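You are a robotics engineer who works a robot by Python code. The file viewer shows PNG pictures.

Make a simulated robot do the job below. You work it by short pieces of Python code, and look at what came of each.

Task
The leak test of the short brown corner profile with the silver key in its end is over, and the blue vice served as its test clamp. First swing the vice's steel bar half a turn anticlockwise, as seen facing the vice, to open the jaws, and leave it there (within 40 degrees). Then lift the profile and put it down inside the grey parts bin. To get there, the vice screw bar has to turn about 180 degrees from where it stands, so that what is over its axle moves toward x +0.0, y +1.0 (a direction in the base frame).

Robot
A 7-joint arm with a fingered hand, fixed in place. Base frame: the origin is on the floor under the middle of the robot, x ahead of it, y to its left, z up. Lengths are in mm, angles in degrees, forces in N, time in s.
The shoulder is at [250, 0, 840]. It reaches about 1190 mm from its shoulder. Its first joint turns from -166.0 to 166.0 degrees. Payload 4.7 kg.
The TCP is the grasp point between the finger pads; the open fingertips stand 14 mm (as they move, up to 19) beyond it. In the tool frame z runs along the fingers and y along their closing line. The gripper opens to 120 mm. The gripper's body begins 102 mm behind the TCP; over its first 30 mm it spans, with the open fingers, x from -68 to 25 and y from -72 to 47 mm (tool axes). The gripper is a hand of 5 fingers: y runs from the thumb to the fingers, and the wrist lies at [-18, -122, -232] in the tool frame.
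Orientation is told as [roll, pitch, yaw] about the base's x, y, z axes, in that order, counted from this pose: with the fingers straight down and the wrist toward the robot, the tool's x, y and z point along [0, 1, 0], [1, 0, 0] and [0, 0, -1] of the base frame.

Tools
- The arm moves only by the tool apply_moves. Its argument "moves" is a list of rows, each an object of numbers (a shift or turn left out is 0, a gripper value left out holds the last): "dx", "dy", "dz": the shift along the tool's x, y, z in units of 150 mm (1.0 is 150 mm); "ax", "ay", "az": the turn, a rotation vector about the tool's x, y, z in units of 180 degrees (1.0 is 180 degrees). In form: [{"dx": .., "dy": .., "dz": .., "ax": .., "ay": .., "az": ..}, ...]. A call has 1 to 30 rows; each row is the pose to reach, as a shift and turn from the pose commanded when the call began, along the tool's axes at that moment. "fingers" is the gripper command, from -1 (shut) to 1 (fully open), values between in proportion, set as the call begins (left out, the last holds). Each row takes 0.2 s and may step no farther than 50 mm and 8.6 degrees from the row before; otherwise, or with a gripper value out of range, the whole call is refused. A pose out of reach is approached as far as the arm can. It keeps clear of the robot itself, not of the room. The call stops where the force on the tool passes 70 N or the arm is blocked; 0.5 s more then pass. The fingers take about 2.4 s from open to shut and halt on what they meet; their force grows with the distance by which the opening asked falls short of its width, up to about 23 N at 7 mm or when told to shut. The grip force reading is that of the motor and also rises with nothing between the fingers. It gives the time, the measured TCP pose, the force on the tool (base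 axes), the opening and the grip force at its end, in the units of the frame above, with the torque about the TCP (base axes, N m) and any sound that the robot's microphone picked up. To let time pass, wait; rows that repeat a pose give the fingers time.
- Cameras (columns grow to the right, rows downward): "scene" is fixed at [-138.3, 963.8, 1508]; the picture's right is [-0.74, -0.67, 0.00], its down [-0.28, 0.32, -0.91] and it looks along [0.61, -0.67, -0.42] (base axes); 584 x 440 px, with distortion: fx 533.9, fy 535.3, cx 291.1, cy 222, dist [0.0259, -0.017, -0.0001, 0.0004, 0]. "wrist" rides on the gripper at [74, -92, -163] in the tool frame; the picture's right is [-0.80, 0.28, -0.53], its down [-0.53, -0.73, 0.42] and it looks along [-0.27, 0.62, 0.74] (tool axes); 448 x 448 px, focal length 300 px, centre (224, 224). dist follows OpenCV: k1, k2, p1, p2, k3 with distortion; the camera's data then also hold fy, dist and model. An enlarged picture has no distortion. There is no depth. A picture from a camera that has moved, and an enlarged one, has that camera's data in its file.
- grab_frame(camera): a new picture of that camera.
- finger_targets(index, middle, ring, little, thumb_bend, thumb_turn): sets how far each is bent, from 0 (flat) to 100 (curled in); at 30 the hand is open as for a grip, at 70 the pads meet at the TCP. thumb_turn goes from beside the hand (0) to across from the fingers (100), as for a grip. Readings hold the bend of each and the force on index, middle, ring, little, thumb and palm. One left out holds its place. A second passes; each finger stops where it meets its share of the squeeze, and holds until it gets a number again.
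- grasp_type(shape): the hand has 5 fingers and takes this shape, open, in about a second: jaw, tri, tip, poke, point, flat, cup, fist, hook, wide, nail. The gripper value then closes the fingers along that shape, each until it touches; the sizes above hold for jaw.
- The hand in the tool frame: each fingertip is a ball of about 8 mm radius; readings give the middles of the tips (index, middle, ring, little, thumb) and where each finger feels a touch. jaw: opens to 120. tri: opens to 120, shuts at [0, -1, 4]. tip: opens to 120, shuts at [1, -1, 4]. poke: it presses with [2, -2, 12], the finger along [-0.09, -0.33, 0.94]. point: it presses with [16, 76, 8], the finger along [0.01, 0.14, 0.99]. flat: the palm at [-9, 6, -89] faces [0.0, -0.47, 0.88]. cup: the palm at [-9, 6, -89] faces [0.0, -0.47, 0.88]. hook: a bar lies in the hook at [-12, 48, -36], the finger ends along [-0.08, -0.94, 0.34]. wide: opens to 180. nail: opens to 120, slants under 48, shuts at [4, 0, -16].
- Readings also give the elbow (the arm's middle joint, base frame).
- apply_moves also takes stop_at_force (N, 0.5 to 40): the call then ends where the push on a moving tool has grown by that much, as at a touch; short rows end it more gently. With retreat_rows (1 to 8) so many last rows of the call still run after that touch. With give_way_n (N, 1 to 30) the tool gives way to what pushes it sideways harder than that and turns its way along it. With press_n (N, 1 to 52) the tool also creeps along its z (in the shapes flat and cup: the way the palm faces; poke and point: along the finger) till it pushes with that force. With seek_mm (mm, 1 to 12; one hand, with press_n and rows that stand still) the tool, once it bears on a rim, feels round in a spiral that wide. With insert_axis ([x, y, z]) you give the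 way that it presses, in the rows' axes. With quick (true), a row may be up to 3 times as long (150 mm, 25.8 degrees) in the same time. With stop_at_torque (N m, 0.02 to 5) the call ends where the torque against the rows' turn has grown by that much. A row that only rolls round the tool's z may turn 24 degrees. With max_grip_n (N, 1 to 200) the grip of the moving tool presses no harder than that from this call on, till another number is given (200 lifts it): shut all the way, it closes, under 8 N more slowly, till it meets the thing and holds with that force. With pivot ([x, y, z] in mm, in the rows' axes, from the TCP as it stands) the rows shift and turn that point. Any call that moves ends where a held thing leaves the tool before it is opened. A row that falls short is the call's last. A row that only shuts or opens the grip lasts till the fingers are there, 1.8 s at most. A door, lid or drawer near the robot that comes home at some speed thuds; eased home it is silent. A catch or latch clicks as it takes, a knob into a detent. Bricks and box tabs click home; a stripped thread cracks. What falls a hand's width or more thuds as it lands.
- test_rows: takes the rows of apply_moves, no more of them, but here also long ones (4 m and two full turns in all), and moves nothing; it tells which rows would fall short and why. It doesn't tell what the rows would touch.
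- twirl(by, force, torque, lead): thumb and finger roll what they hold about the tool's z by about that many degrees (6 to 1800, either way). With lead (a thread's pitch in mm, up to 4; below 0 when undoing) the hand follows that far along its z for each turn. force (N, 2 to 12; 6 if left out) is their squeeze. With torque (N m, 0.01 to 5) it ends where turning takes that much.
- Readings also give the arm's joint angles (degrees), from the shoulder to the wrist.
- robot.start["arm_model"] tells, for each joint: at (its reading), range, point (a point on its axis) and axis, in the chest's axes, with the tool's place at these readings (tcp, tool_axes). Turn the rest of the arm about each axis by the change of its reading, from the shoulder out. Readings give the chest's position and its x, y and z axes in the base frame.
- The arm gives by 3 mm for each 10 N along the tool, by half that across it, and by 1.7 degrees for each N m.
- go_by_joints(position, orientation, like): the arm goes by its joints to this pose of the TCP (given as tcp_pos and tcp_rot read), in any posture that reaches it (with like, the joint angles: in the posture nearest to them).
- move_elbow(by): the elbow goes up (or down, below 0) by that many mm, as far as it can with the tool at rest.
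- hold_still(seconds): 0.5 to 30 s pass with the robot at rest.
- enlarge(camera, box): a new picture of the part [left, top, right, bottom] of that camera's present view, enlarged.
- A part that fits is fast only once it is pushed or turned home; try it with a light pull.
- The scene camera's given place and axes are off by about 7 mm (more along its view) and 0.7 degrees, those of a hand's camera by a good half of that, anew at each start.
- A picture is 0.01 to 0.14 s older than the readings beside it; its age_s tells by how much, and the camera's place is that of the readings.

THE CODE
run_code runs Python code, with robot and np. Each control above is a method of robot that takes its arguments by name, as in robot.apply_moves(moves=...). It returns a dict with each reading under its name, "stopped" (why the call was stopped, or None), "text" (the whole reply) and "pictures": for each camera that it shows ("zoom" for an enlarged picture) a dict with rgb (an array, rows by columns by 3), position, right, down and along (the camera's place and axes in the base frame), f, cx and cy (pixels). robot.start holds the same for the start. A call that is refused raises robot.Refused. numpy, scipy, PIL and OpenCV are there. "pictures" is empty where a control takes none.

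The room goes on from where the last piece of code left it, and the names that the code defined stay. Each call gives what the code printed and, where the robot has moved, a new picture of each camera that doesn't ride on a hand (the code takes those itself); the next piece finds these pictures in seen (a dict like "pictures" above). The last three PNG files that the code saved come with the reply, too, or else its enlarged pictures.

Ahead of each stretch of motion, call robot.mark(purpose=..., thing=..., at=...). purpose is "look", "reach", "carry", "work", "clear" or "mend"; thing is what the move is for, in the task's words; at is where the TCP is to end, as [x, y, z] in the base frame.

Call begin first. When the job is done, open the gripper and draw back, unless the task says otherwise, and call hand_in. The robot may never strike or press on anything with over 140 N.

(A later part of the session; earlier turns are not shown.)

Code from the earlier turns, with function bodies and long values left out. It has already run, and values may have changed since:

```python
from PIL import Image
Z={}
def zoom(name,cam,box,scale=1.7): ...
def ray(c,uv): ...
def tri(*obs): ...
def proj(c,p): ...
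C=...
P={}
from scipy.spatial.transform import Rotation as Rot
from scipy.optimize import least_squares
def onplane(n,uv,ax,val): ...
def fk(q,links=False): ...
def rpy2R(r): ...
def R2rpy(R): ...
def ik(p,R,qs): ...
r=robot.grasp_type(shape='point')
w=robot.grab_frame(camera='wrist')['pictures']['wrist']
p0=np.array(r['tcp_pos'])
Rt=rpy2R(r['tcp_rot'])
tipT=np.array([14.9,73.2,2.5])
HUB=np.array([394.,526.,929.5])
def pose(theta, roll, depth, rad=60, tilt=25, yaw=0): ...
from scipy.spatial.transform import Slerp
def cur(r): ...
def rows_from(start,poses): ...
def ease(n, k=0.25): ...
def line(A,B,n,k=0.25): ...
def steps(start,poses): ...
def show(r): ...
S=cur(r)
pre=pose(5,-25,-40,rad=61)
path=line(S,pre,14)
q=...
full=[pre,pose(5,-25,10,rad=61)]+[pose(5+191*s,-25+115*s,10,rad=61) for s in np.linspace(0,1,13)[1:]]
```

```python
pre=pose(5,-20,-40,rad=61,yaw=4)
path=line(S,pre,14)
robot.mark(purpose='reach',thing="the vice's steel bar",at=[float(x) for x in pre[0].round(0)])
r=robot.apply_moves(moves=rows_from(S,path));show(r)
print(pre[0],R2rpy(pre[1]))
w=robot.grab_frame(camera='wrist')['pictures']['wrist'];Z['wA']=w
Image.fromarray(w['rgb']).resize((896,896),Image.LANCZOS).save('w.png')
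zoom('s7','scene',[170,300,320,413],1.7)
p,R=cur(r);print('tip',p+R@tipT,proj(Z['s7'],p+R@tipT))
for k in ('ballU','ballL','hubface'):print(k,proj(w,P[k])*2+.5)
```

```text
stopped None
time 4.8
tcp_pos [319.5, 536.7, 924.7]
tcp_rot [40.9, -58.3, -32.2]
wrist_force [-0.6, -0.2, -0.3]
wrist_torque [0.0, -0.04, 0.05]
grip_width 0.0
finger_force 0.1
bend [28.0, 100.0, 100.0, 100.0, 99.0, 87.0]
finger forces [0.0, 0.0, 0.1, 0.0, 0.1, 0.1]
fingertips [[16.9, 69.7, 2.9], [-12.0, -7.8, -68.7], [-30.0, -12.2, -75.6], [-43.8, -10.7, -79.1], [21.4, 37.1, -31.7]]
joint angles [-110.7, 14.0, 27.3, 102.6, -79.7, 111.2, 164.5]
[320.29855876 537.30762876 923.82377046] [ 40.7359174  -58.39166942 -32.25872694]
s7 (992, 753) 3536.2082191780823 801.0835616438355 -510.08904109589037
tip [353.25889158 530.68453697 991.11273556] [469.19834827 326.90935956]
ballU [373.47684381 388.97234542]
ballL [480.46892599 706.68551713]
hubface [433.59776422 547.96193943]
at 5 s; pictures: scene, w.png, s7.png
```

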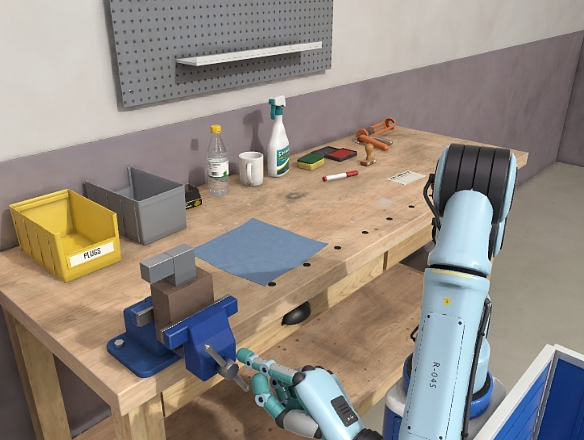

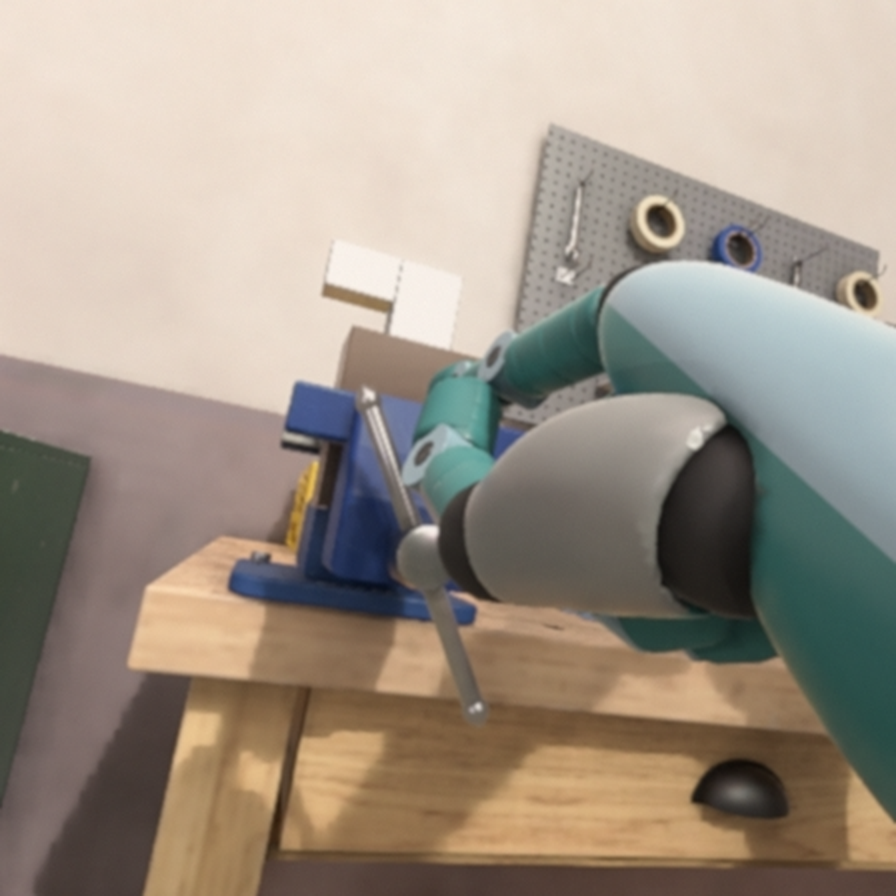

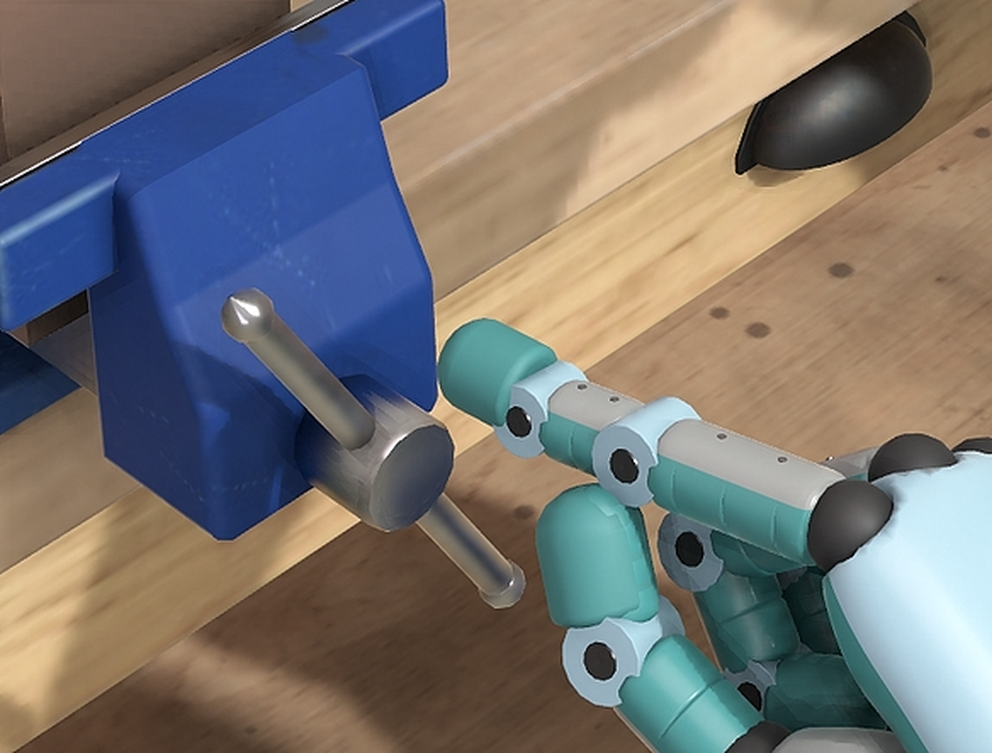

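```python
tipT=np.array(r['fingertips'][0]);print('tip',p+R@tipT,proj(Z['s7'],p+R@tipT),'thumb',proj(Z['s7'],p+R@np.array(r['fingertips'][4])))
zoom('w5','wrist',[130,110,260,240],2)
zoom('w6','wrist',[130,240,260,370],2)
```

```text
tip [351.92263469 533.62200203 988.66412032] [464.2268641  344.16309123] thumb [588.5275214 491.5957434]
w5 (896, 896) 2065.6 648.3 786.3
w6 (896, 896) 2065.6 648.3 -109.7
at 5 s; pictures: w5.png, w6.png
```

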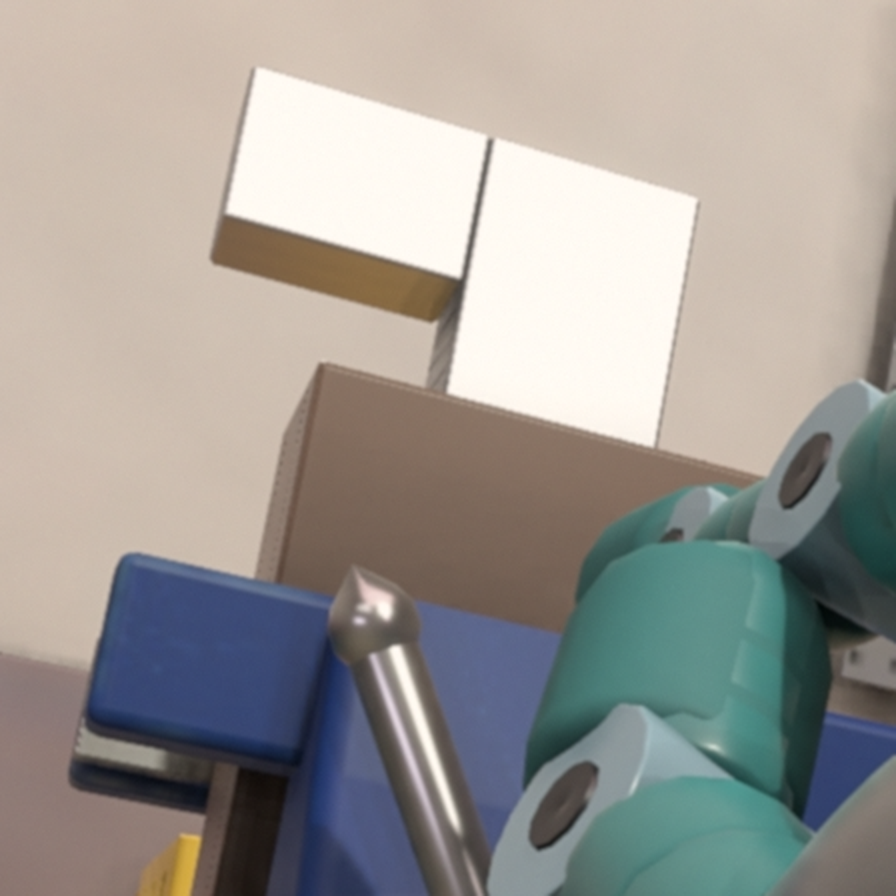

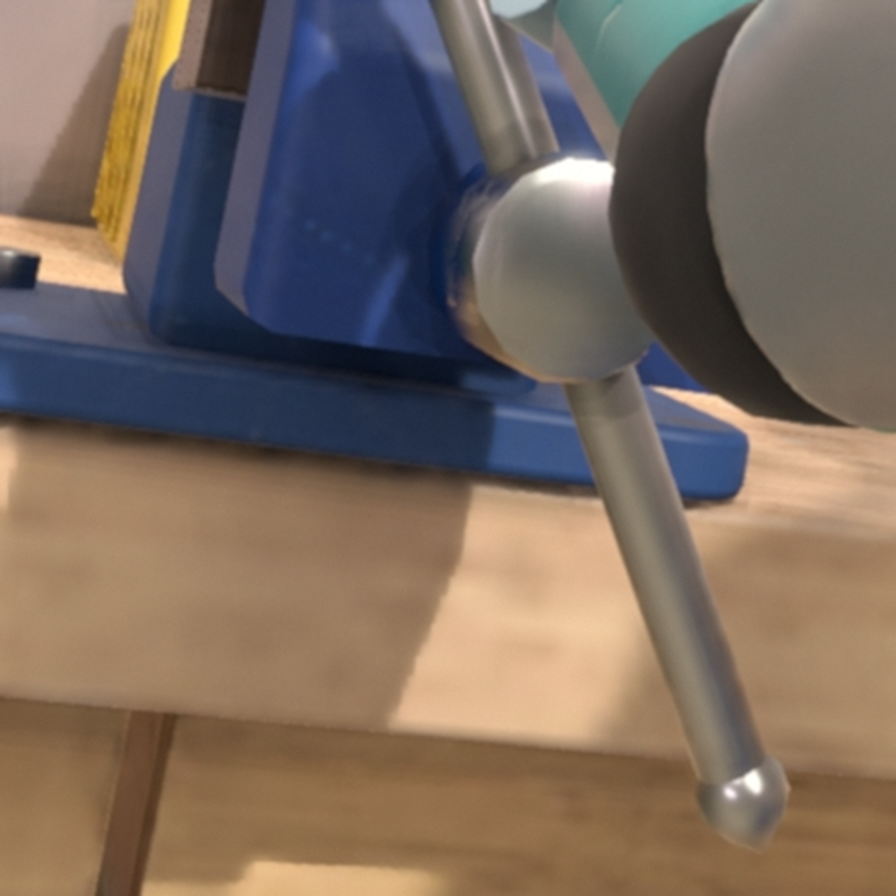

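```python
OB={k:list(v) for k,v in C.items()}
OB['ballU'].append(('w5',(374,618)));OB['ballL'].append(('w6',(742,799)));OB['hubface'].append(('w6',(576,270)))
OB['pFL'].append(('w5',(320,364)));OB['kFR'].append(('w5',(698,199)));OB['kFL'].append(('w5',(256,68)));OB['kFLb'].append(('w5',(226,214)))
OB['pFL'][1]=('w1',(409,266))
KN=[('s7',(480,362),p+R@tipT,2.0),('s6',(103,622),p0+Rt@np.array([14.9,73.2,2.5]),2.5)]
def corr(c,e):
    A=np.array([c['right'],c['down'],c['along']]).T
    A2=A@Rot.from_rotvec(np.radians(e[3:])).as_matrix()
    d=dict(c);d['position']=np.array(c['position'])+A@e[:3];d['right'],d['down'],d['along']=A2.T;return d
def bundle(OB,KN):
    names=list(OB);x0=np.r_[np.zeros(12),np.concatenate([tri(*OB[k])[0] for k in names])]
    def res(x):
        out=[x[:3]/np.array([4,4,7]),x[3:6]/.45,x[6:9]/2.5,x[9:12]/.3]
        cc={}
        def cam(n):
            if n not in cc: cc[n]=corr(Z[n],x[:6] if n[0]=='s' else x[6:12])
            return cc[n]
        for i,k in enumerate(names):
            X=x[12+3*i:15+3*i]
            for n,uv in OB[k]:
                c=cam(n);dist=(X-c['position'])@c['along']
                out.append((proj(c,X)-uv)*dist/c['f']/(0.6+dist/1500))
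        for n,uv,X,s in KN:
            c=cam(n);dist=(X-c['position'])@c['along'];out.append((proj(c,X)-uv)*dist/c['f']/s)
        return np.concatenate(out)
    s=least_squares(res,x0,loss='soft_l1')
    return s.x[:6],s.x[6:12],{k:s.x[12+3*i:15+3*i] for i,k in enumerate(names)},s
ES,EW,P2,s=bundle(OB,KN)
print(ES.round(2),EW.round(2),s.cost)
for k in P2: print(k,P2[k].round(1),(P2[k]-P[k]).round(1))
print(np.round(s.fun[-4:],2))
```

```text
[ 0.02 -4.36 -8.4   0.16 -0.4  -0.45] [ 0.46  0.77  0.78  0.11  0.17 -0.12] 7.60996702745964
ballU [402.6 561.9 991.7] [ 9.3 -1.5 -3.5]
ballL [403.7 485.  858.4] [ 8.8 -3.  -4.7]
hubface [392.6 523.6 925. ] [ 9.8 -2.4 -5.1]
pFL [ 487.2  568.4 1051.7] [12.3 -0.3 -1.5]
pFR [ 482.5  481.3 1053.2] [14.3 -3.4 -4.2]
pBL [ 535.5  568.5 1051. ] [15.4 -1.1 -4.6]
kFR [ 498.1  502.9 1106.8] [14.5 -2.2 -2.7]
kFL [ 497.8  589.8 1106.5] [14.8 -0.6 -3.7]
kBL [ 522.1  590.  1106.9] [15.2 -0.5 -3.3]
kFLb [ 498.1  589.7 1078.1] [14.8 -0.7 -4.3]
kBR [ 524.8  501.8 1105.5] [16.5 -2.9 -3.5]
jawFL [ 476.7  595.4 1002.7] [12.5 -0.7 -5.2]
jawFR [ 476.5  452.5 1003.9] [13.8 -4.  -4.8]
jawBL [ 537.6  595.1 1003.5] [14.8 -0.6 -5.6]
binNL [ 954.6  324.8 1002.4] [38.7 -9.6 -9.4]
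binNR [ 966.   178.  1002.7] [ 43.8 -16.9 -10.3]
binFL [1187.2  340.1  999.4] [ 51.   -9.2 -11. ]
binFR [1195.9  195.  1001.9] [ 55.4 -16.2 -11. ]
binBL [959.9 320.5 877.8] [ 37.5  -9.6 -13. ]
binBR [970.5 180.3 877.3] [ 42.  -16.2 -13.8]
[ 0.61 -0.05  1.55  1.14]
at 5 s; pictures: none, as the robot has not moved
```

```python
for k in ('ballU','ballL','hubface','kFR','kFL','pFL'):
    a,e=tri(*OB[k][1:]);print(k,a.round(1),np.round(e,1), tri(OB[k][0],OB[k][2])[0].round(1))
HUB=(P2['ballU']+P2['ballL'])/2;d=P2['ballU']-P2['ballL']
print(HUB,np.linalg.norm(d),np.degrees(np.arctan2(d[1],d[2])))
```

```text
ballU [401.6 563.3 991.6] [0.1 0.1] [394.1 563.2 990.8]
ballL [401.4 487.2 858.6] [0.1 0.1] [393.8 489.3 861.3]
hubface [391.5 525.4 924.8] [0.1 0.1] [383.3 526.3 925.9]
kFR [ 497.6  504.2 1106.2] [0.9 0.9] [ 488.3  504.8 1103.5]
kFL [ 497.1  591.2 1106.1] [0.2 0.2] [ 488.6  589.5 1103.5]
pFL [ 487.   569.6 1051.5] [0.8 0.8] [ 476.9  569.3 1049.4]
[403.15442487 523.46576505 925.04942875] 153.91677794704646 29.965809252547135
at 5 s; pictures: none, as the robot has not moved
```

```python
HUB=np.array([402.,524.5,925.])
def rollf(th): return -20+110*(th-7)/190
def sw(th,depth=10,rad=62): return pose(th,rollf(th),depth,rad=rad,yaw=4)
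S=cur(r)
path=[sw(7,d) for d in (-40,-25,-10,3)]+[sw(9,9)]+[sw(t) for t in np.arange(13,50,4.)]
print(steps(S,path))
robot.mark(purpose='work',thing="the vice's steel bar",at=[float(x) for x in sw(197)[0].round(0)])
r=robot.apply_moves(moves=rows_from(S,path),stop_at_force=25);print(r['text'])
CMD=path[-1]
print(CMD[0],R2rpy(CMD[1]))
zoom('s8','scene',[170,300,320,413],1.7)
w=robot.grab_frame(camera='wrist')['pictures']['wrist']
Image.fromarray(w['rgb']).resize((896,896),Image.LANCZOS).save('w.png')
```

```text
(np.float64(15.0), np.float64(2.3157894736842124))
time: 9.8
tcp_pos: [381.1, 548.6, 904.2]
tcp_rot: [-10.4, -64.9, 13.1]
wrist_force: [0.8, -0.1, 1.4]
wrist_torque: [0.1, -0.02, -0.02]
grip_width: 114.5
finger_force: 0.0
shape: point
bend: [28.0, 100.0, 100.0, 100.0, 99.0, 87.0]
finger forces: [1.5, 0.0, 0.1, 0.0, 0.0, 0.1]
fingertips: [[17.2, 75.1, -0.9], [-12.0, -7.8, -68.7], [-30.0, -12.2, -75.6], [-43.8, -10.7, -79.1], [21.4, 37.1, -31.7]]
touch: [[21.9, 71.0, -3.8], -, -, -, -]
joint angles: [-104.2, 15.1, 26.2, 105.4, -88.9, 105.4, 141.4]
elbow: [186.7, 249.2, 1226.9]
joints allow a turn about the tool's z of: [40.0, -300.0]
chest position: [250.2, -1.0, 840.7]
chest axes: [[1.0, 0.0, -0.0001], [0.0, 1.0, -0.0001], [0.0001, 0.0001, 1.0]]
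[381.49408353 547.59269063 905.17903112] [-10.12466811 -64.65383099  13.16745024]
s8 (992, 753) 3536.2082191780823 801.0835616438355 -510.08904109589037
at 10 s; pictures: scene, s8.png, w.png
```

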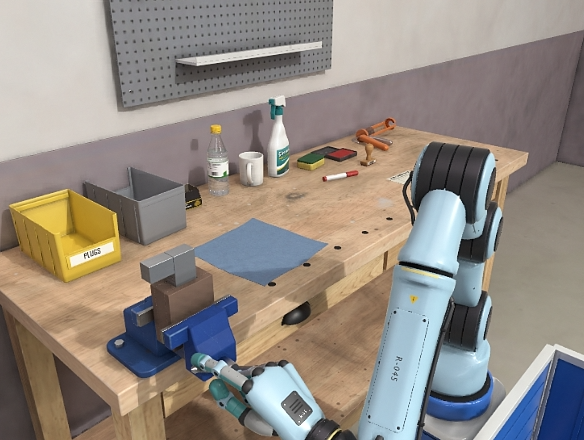

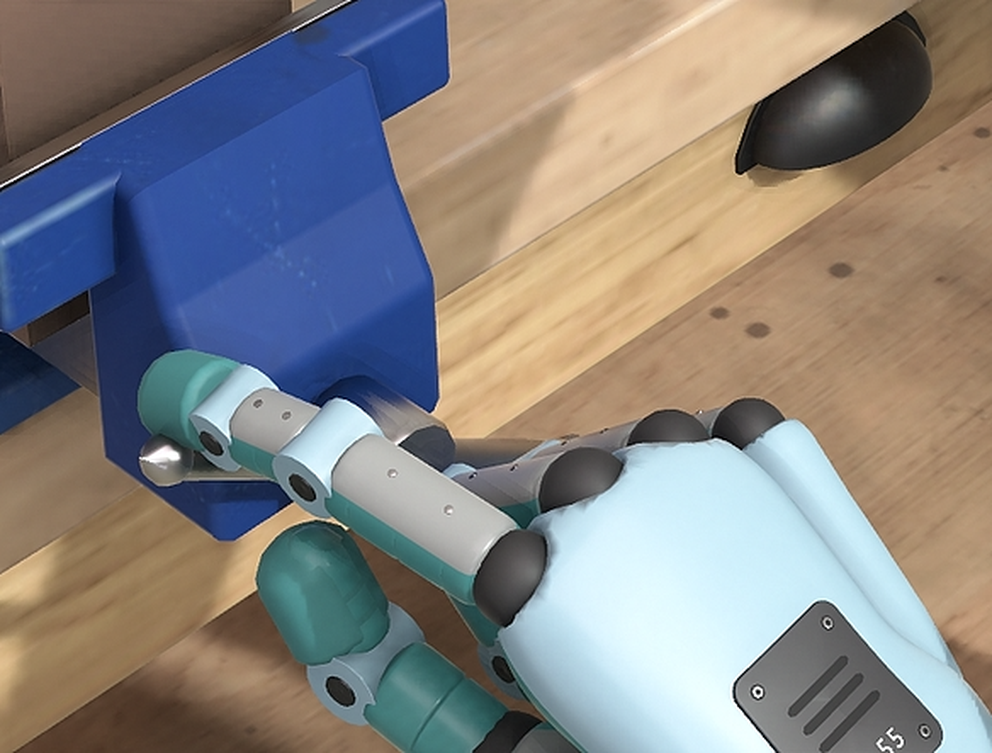

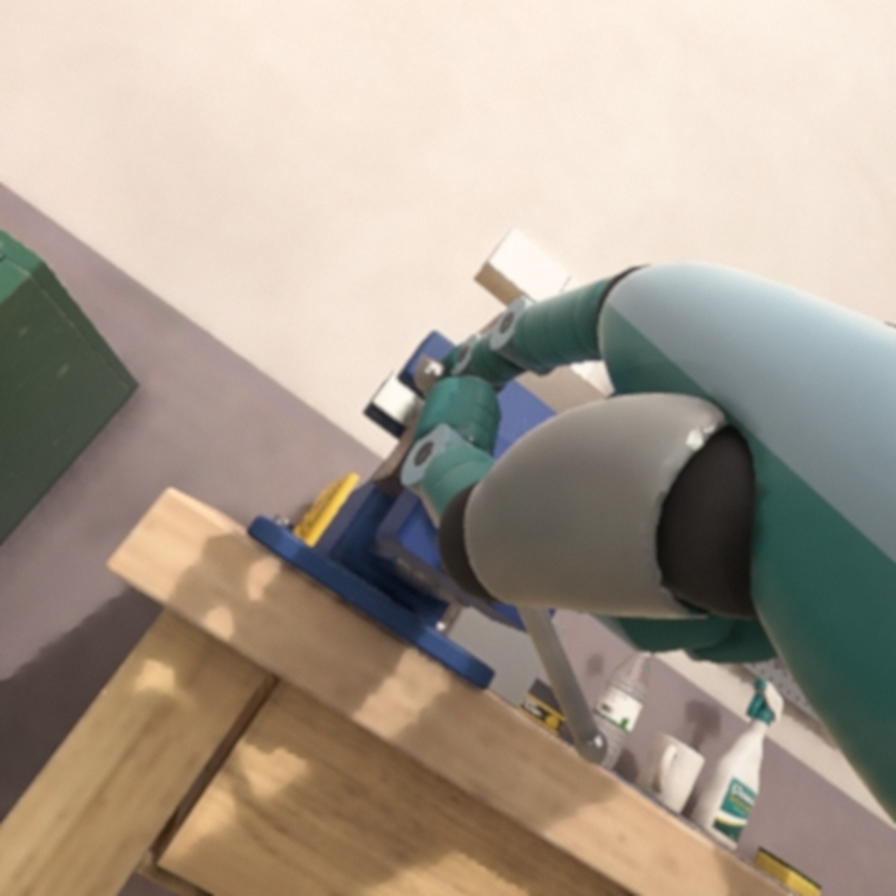

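```python
def barang(n,uv,x=403.):
    c=corr(Z[n],ES if n[0]=='s' else EW);o,d=ray(c,uv);X=o+d*(x-o[0])/d[0];v=X-(P2['ballU']+P2['ballL'])/2
    return round(np.degrees(np.arctan2(v[1],v[2]))%360,1),round(np.hypot(v[1],v[2]),1)
print(barang('s7',(247,315)),barang('s8',(165,460)))
p,R=cur(r);print(p+R@np.array(r['fingertips'][0]),p+R@np.array(r['touch'][0]))
```

```text
(np.float64(30.2), np.float64(76.3)) (np.float64(58.6), np.float64(76.0))
[410.21493195 572.91151765 971.26661499] [405.58710255 577.11838516 968.40384347]
at 10 s; pictures: none, as the robot has not moved
```

```python
ths=49+(200-49)*ease(21,0.12)
path=[sw(t) for t in ths]
print(steps(CMD,path))
r=robot.apply_moves(moves=rows_from(CMD,path));print(r['text'])
CMD=path[-1]
zoom('s9','scene',[170,300,320,413],1.7)
w=robot.grab_frame(camera='wrist')['pictures']['wrist']
Image.fromarray(w['rgb']).resize((896,896),Image.LANCZOS).save('w.png')
```

```text
(np.float64(10.061098159326304), np.float64(4.707287449392739))
time: 14.8
tcp_pos: [384.7, 441.6, 885.0]
tcp_rot: [-90.7, 1.8, 68.5]
wrist_force: [2.1, 1.0, -0.4]
wrist_torque: [-0.04, 0.0, -0.02]
grip_width: 114.5
finger_force: 0.1
shape: point
bend: [29.0, 100.0, 100.0, 100.0, 99.0, 87.0]
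finger forces: [1.9, 0.1, 0.1, 0.0, 0.0, 0.0]
fingertips: [[16.8, 72.8, 0.2], [-12.0, -7.8, -68.7], [-30.0, -12.2, -75.6], [-43.8, -10.7, -79.1], [21.4, 37.1, -31.7]]
touch: [[14.9, 65.8, -6.9], -, -, -, -]
joint angles: [-107.0, 11.1, 17.5, 125.0, -88.4, 90.1, 61.8]
elbow: [192.6, 191.1, 1272.5]
joints allow a turn about the tool's z of: [40.0, -160.0]
chest position: [250.2, -0.9, 840.7]
chest axes: [[1.0, -0.0001, -0.0001], [0.0001, 1.0, -0.0002], [0.0001, 0.0002, 1.0]]
s9 (992, 753) 3536.2082191780823 801.0835616438355 -510.08904109589037
at 15 s; pictures: scene, s9.png, w.png
```

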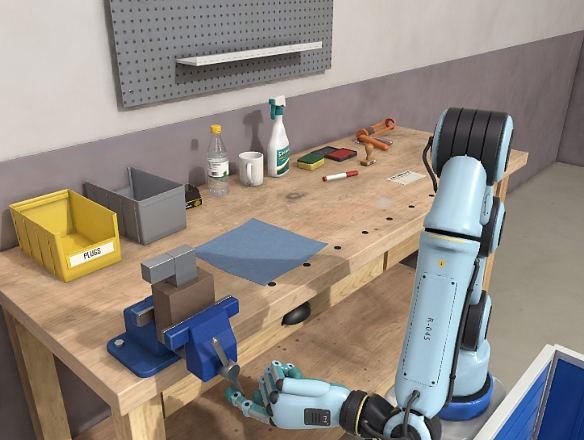

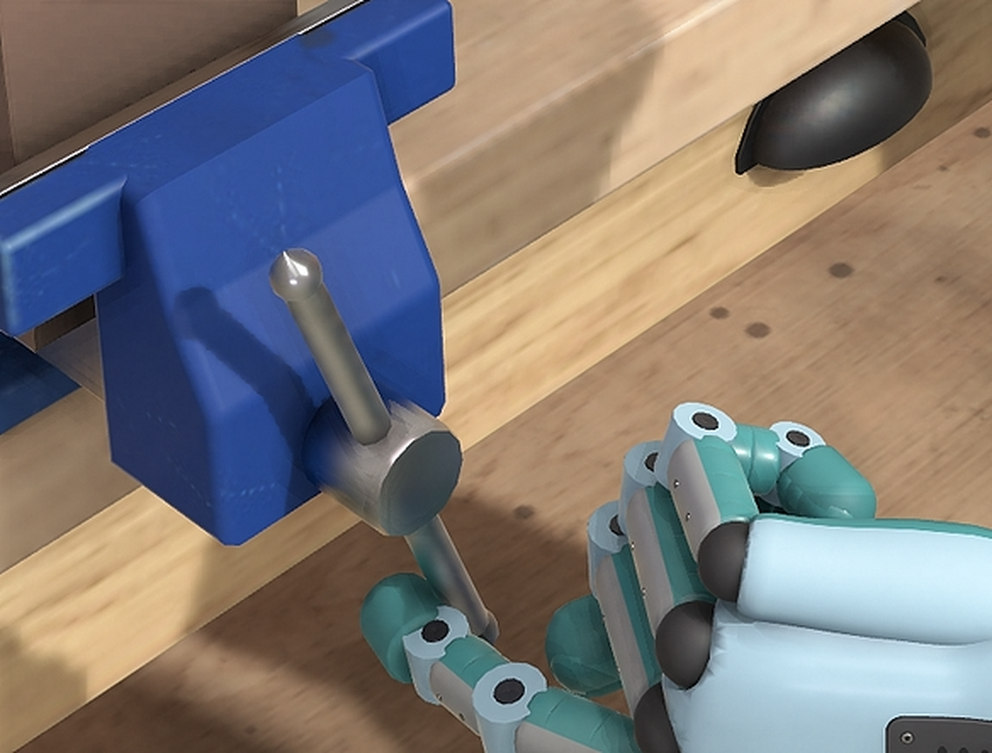

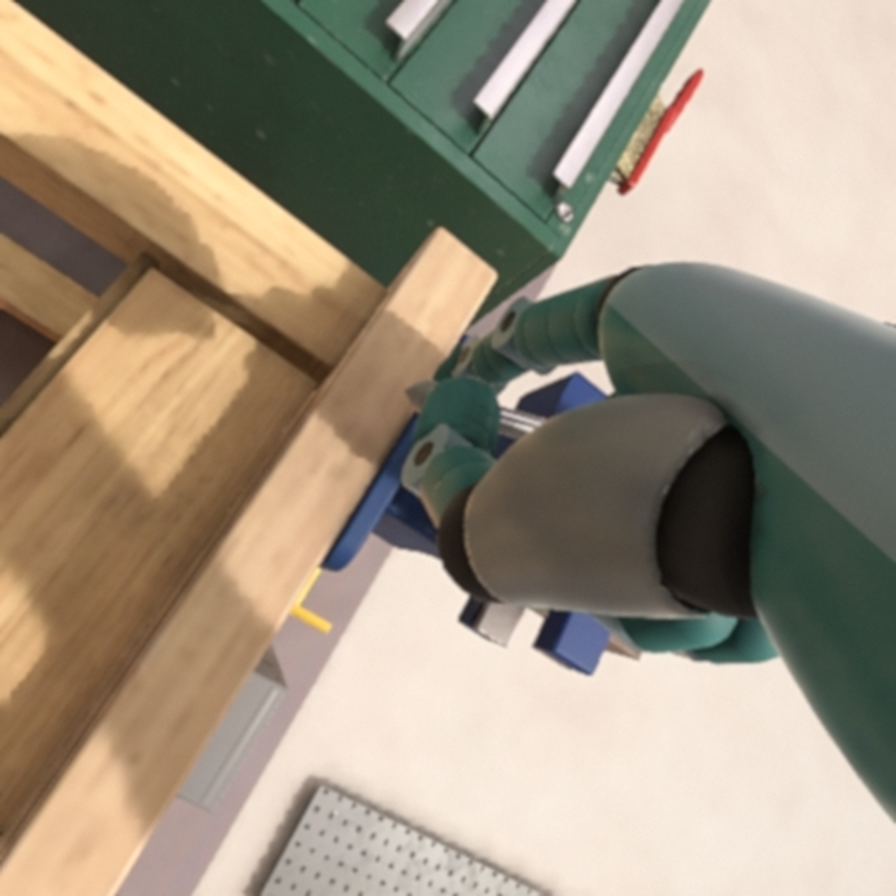

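```python
print(barang('s9',(296,274),401.),barang('s9',(296,274),403.))
p,R=cur(r);print(p+R@np.array(r['fingertips'][0]),p+R@np.array(r['touch'][0]),CMD[0])
c=corr(Z['s9'],ES);print(proj(c,p+R@np.array(r['fingertips'][0])))
for a in (200,205,210):
    H2=(P2['ballU']+P2['ballL'])/2-[2,0,0];t=np.radians(a);v=76.5*np.array([0,np.sin(t),np.cos(t)]);print(a,proj(c,H2+v),proj(c,H2-v))
```

```text
(np.float64(19.3), np.float64(75.4)) (np.float64(18.6), np.float64(73.1))
[411.55179704 508.66158457 865.92528189] [402.38135827 504.81533575 867.95738004] [384.27665474 439.80282547 885.50875398]
[415.30028362 593.93681973]
200 [476.38568395 628.21122753] [291.09168425 273.68638896]
205 [493.33521994 608.44088982] [271.37568903 294.58334722]
210 [509.43103813 587.7310619 ] [252.4749112  316.97033488]
at 15 s; pictures: none, as the robot has not moved
```

```python
KN.append(('s9',(402,616),p+R@np.array(r['fingertips'][0]),2.5))
path=[sw(t) for t in (203,207,210.5)]
r=robot.apply_moves(moves=rows_from(CMD,path));show(r)
CMD=path[-1]
def swr(th,depth,roll): return pose(th,roll,depth,rad=62,yaw=4)
path=[swr(206,7,96),swr(202,-5,95),swr(200,-25,93),swr(200,-48,90),swr(200,-62,88)]
robot.mark(purpose='clear',thing="the vice's steel bar",at=[float(x) for x in path[-1][0].round(0)])
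r=robot.apply_moves(moves=rows_from(CMD,path));show(r)
CMD=path[-1]
zoom('s10','scene',[170,300,320,413],1.7)
zoom('s11','scene',[120,235,250,355],1.7)
```

```text
stopped None
time 15.9
tcp_pos [384.3, 434.6, 896.7]
tcp_rot [-93.4, 7.4, 68.9]
wrist_force [0.7, 2.1, -0.9]
wrist_torque [-0.03, 0.03, -0.04]
grip_width 0.0
finger_force 0.0
bend [28.0, 100.0, 100.0, 100.0, 99.0, 87.0]
finger forces [1.5, 0.1, 0.0, 0.1, 0.0, 0.1]
fingertips [[15.9, 74.9, 0.0], [-12.0, -7.8, -68.7], [-30.0, -12.2, -75.6], [-43.8, -10.7, -79.1], [21.4, 37.1, -31.7]]
joint angles [-107.3, 9.7, 16.5, 126.2, -88.0, 89.1, 54.5]
stopped None
time 17.4
tcp_pos [313.3, 437.7, 881.7]
tcp_rot [-89.3, -1.7, 68.8]
wrist_force [0.0, -1.0, 0.7]
wrist_torque [0.04, -0.02, -0.01]
grip_width 114.6
finger_force 0.0
bend [28.0, 100.0, 100.0, 100.0, 99.0, 87.0]
finger forces [0.0, 0.0, 0.0, 0.0, 0.1, 0.1]
fingertips [[16.1, 74.3, -0.2], [-12.0, -7.8, -68.7], [-30.0, -12.2, -75.6], [-43.8, -10.7, -79.1], [21.4, 37.1, -31.7]]
joint angles [-115.8, 13.0, 18.3, 121.6, -81.3, 95.0, 65.1]
s10 (992, 753) 3536.2082191780823 801.0835616438355 -510.08904109589037
s11 (992, 753) 3361.0794520547943 1162.8917808219178 -81.35479452054794
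at 17 s; pictures: scene, s10.png, s11.png
```

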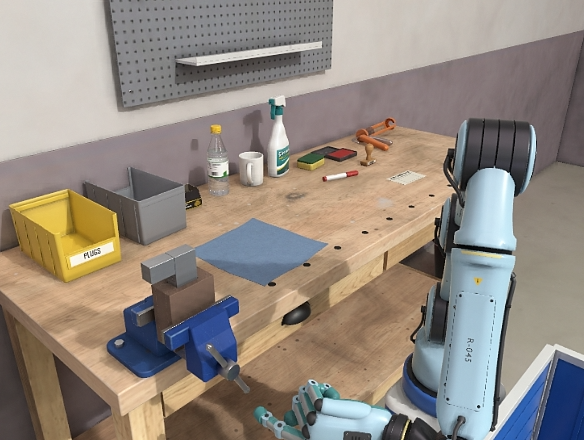

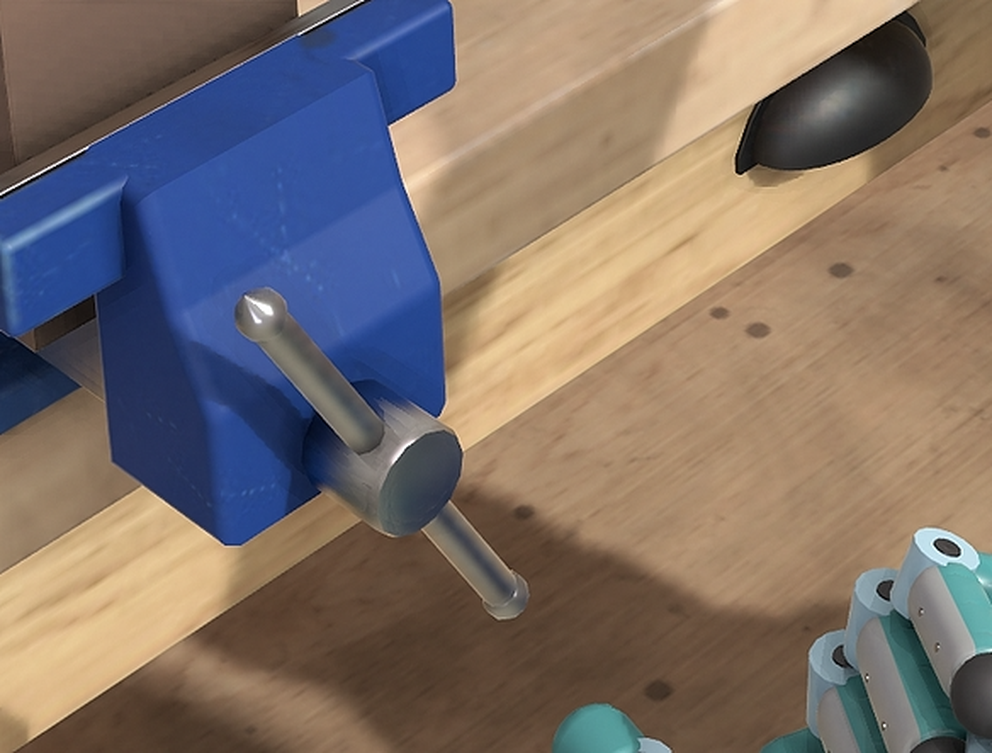

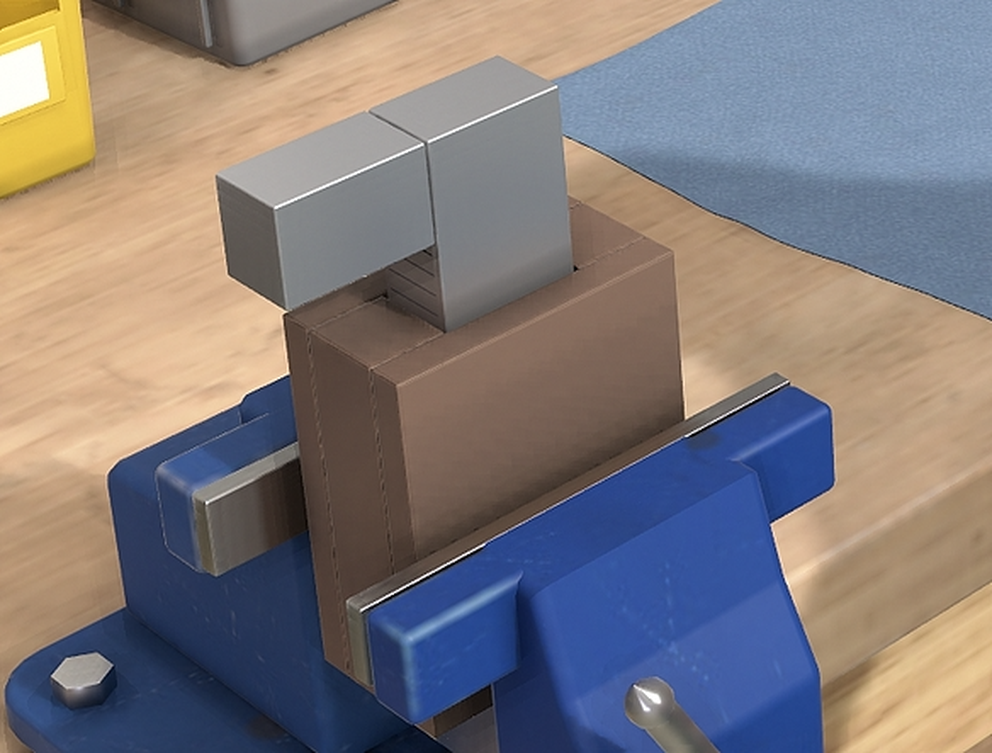

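```python
print(barang('s10',(261,314),401.),barang('s10',(505,595),401.))
def bez(pts,s):
    pts=[np.array(x,float) for x in pts]
    while len(pts)>1: pts=[a+(b-a)*s for a,b in zip(pts,pts[1:])]
    return pts[0]
def curve(A,B,ctrl,n,k=0.2,rend=1.0):
    pts=[A[0]]+ctrl+[B[0]];u=np.linspace(0,1,400);X=np.array([bez(pts,t) for t in u])
    L=np.r_[0,np.cumsum(np.linalg.norm(np.diff(X,axis=0),axis=1))];L/=L[-1]
    sl=Slerp([0,1],Rot.from_matrix([A[1],B[1]]))
    return [(bez(pts,np.interp(s,L,u)),sl(min(s/rend,1)).as_matrix()) for s in ease(n,k)]
PG=(np.array([509.,532,1150]),rpy2R([0,0,0]))
path=curve(CMD,PG,[[300,470,1050],[400,520,1190]],18)
print(steps(CMD,path))
JT=np.array([[7,68,4],[-13,68,5],[-33,69,0],[-51,67,-22],[0,-69,2],[-9,6,-89],[74,-92,-163]],float)
BOX=[((392,440,845),(410,575,1000)),((420,450,905),(560,597,1005)),((484,480,940),(535,570,1052)),((495,500,1050),(523,592,1108)),((480,-900,830),(1200,680,890))]
def dbox(X): return min(np.linalg.norm(np.maximum(0,np.maximum(np.array(a)-X,X-np.array(b)))) for a,b in BOX)
q=np.array(r['joint angles'])
for p,R in path:
    q,e=ik(p,R,q);print(p.round(0),[round(dbox(p+R@t)) for t in JT],q.round(0),round(e,1))
for p in ([509,532,1035],[509,532,1150],[800,400,1150],[1060,260,1150],[1060,260,970]):
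    q,e=ik(np.array(p,float),rpy2R([0,0,0]),q);print(p,q.round(0),round(e,1))
print(robot.test_rows(moves=rows_from(CMD,path+[(np.array(p,float),PG[1]) for p in ([509,532,1035],[509,532,1150],[1060,260,1150],[1060,260,970])]))['text'])
```

```text
(np.float64(28.6), np.float64(75.0)) (np.float64(208.4), np.float64(76.6))
(np.float64(27.774690118932018), np.float64(7.422812854267005))
[312. 439. 885.] [51, 50, 54, 75, 122, 160, 269] [-116.   13.   18.  121.  -81.   95.   65.] 0.0
[312. 442. 897.] [50, 49, 52, 72, 123, 160, 270] [-115.   12.   17.  120.  -80.   95.   65.] 0.0
[311. 445. 916.] [48, 45, 48, 67, 123, 157, 273] [-115.   11.   15.  119.  -78.   95.   65.] 0.0
[313. 451. 942.] [43, 39, 41, 59, 122, 152, 274] [-113.    9.   13.  116.  -75.   96.   65.] 0.0
[316. 457. 969.] [36, 31, 34, 60, 120, 143, 272] [-112.    8.   11.  113.  -73.   96.   66.] 0.0
[321. 464. 995.] [27, 30, 45, 73, 116, 139, 266] [-110.    7.    9.  110.  -70.   97.   66.] 0.0
[ 329.  470. 1021.] [34, 47, 66, 93, 111, 141, 257] [-108.    7.    7.  107.  -68.   97.   66.] 0.0
[ 338.  477. 1046.] [56, 70, 87, 108, 107, 149, 250] [-106.    7.    5.  104.  -65.   97.   67.] 0.0
[ 350.  485. 1070.] [77, 85, 82, 96, 108, 163, 248] [-103.    6.    3.  100.  -63.   96.   68.] 0.0
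[ 364.  492. 1093.] [73, 68, 68, 87, 113, 176, 251] [-100.    7.    1.   97.  -60.   96.   68.] 0.0
[ 381.  500. 1114.] [55, 54, 59, 83, 119, 165, 258] [-97.   7.  -0.  93. -57.  95.  69.] 0.0
[ 401.  507. 1131.] [44, 47, 56, 84, 127, 157, 269] [-93.   8.  -2.  90. -54.  94.  70.] 0.0
[ 424.  515. 1146.] [44, 49, 60, 87, 136, 151, 259] [-89.   8.  -3.  87. -50.  92.  71.] 0.0
[ 449.  522. 1154.] [50, 53, 62, 88, 119, 145, 247] [-85.   9.  -4.  85. -46.  90.  72.] 0.0
[ 475.  527. 1157.] [53, 55, 63, 86, 97, 140, 235] [-81.   9.  -5.  83. -42.  88.  74.] 0.0
[ 494.  530. 1154.] [59, 60, 65, 85, 81, 136, 226] [-78.   9.  -5.  83. -38.  85.  75.] 0.0
[ 505.  532. 1151.] [64, 64, 68, 85, 71, 132, 221] [-76.   9.  -5.  83. -37.  84.  76.] 0.0
[ 509.  532. 1150.] [66, 65, 69, 85, 68, 131, 220] [-75.   9.  -5.  83. -36.  83.  77.] 0.0
[509, 532, 1035] [-75.   6.   1.  95. -38.  71.  86.] 0.0
[509, 532, 1150] [-75.   9.  -4.  82. -36.  83.  77.] 0.0
[800, 400, 1150] [-42.  15.  -5.  76. -26.  67.  46.] 0.0
[1060, 260, 1150] [-19.  43. -10.  38. -12.  74.  19.] 0.0
[1060, 260, 970] [-19.  30.   4.  65. -16.  47.  27.] 0.0
every row is in reach
fingertips at the last pose, as now bent (base frame): [[1133.0, 274.0, 971.0], [1051.0, 247.0, 1039.0], [1047.0, 229.0, 1046.0], [1048.0, 215.0, 1050.0], [1096.0, 279.0, 1003.0]]
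at 17 s; pictures: scene
```

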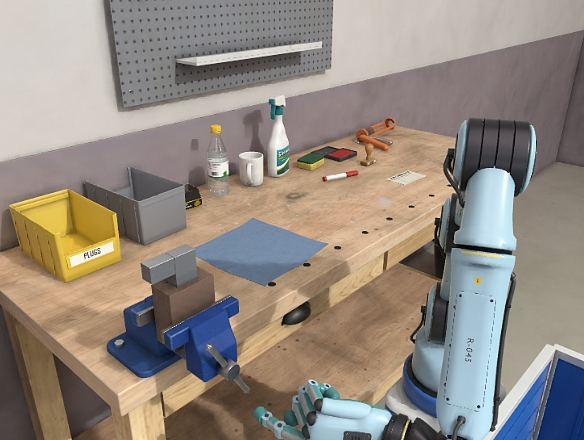

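```python
path=curve(CMD,PG,[[280,470,1050],[400,520,1190]],18)
robot.mark(purpose='reach',thing='the brown corner profile',at=[509,532,1035])
r=robot.grasp_type(shape='jaw')
r=robot.apply_moves(moves=rows_from(CMD,path),fingers=0.5);show(r)
CMD=path[-1]
w=robot.grab_frame(camera='wrist')['pictures']['wrist'];Z['wB']=w
Image.fromarray(w['rgb']).resize((896,896),Image.LANCZOS).save('w.png')
zoom('s12','scene',[90,150,300,330],1.7)
```

```text
stopped None
time 22.4
tcp_pos [510.1, 532.9, 1149.8]
tcp_rot [0.0, 0.1, -0.3]
wrist_force [0.3, -0.7, 0.3]
wrist_torque [0.02, 0.01, -0.02]
grip_width 92.6
finger_force 0.2
bend [40.0, 40.0, 40.0, 41.0, 39.0, 99.0]
finger forces [0.0, 0.0, 0.1, 0.0, 0.1, 0.0]
fingertips [[6.3, 54.5, 5.1], [-13.0, 53.8, 5.1], [-33.3, 53.9, -0.3], [-49.5, 54.1, -15.5], [-0.3, -53.9, 3.3]]
joint angles [-75.1, 8.3, -2.3, 81.2, -35.8, 83.4, 76.6]
s12 (992, 753) 2239.3041095890408 898.0753424657534 301.00684931506845
at 22 s; pictures: scene, w.png, s12.png
```

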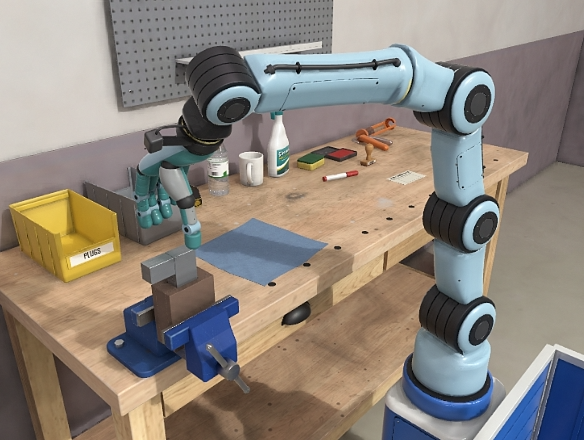

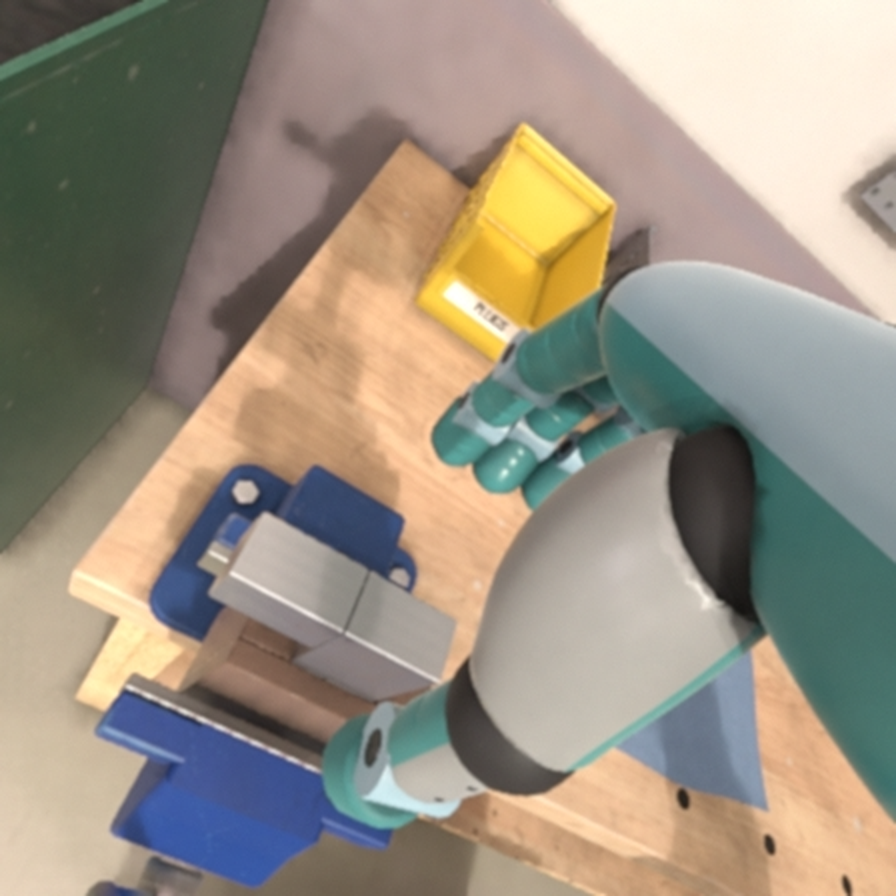

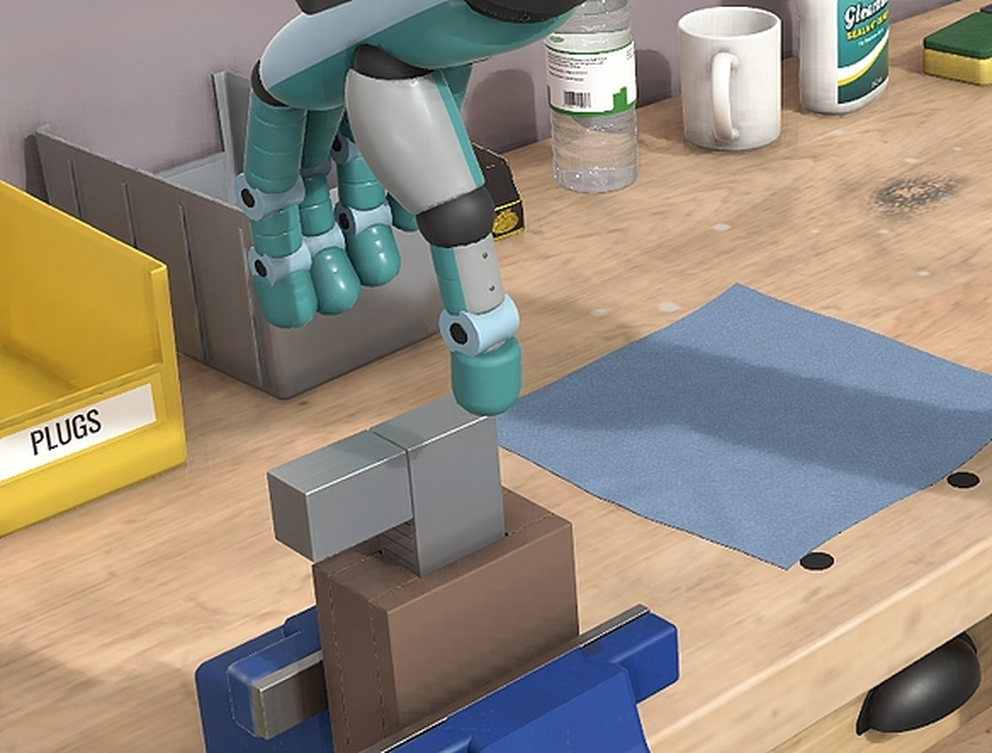

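```python
zoom('w7','wrist',[70,230,240,400],2)
zoom('w8','wrist',[190,50,340,200],2)
zoom('s13','scene',[0,180,140,286],1.7)
PB=cur(r);FB=np.array(r['fingertips'])
```

```text
w7 (896, 896) 1579.6 812.1 -31.1
w8 (896, 896) 1790.2 203.5 1039.9
s13 (992, 753) 3806.460273972603 2065.8835616438355 298.1191780821918
at 22 s; pictures: w7.png, w8.png, s13.png
```

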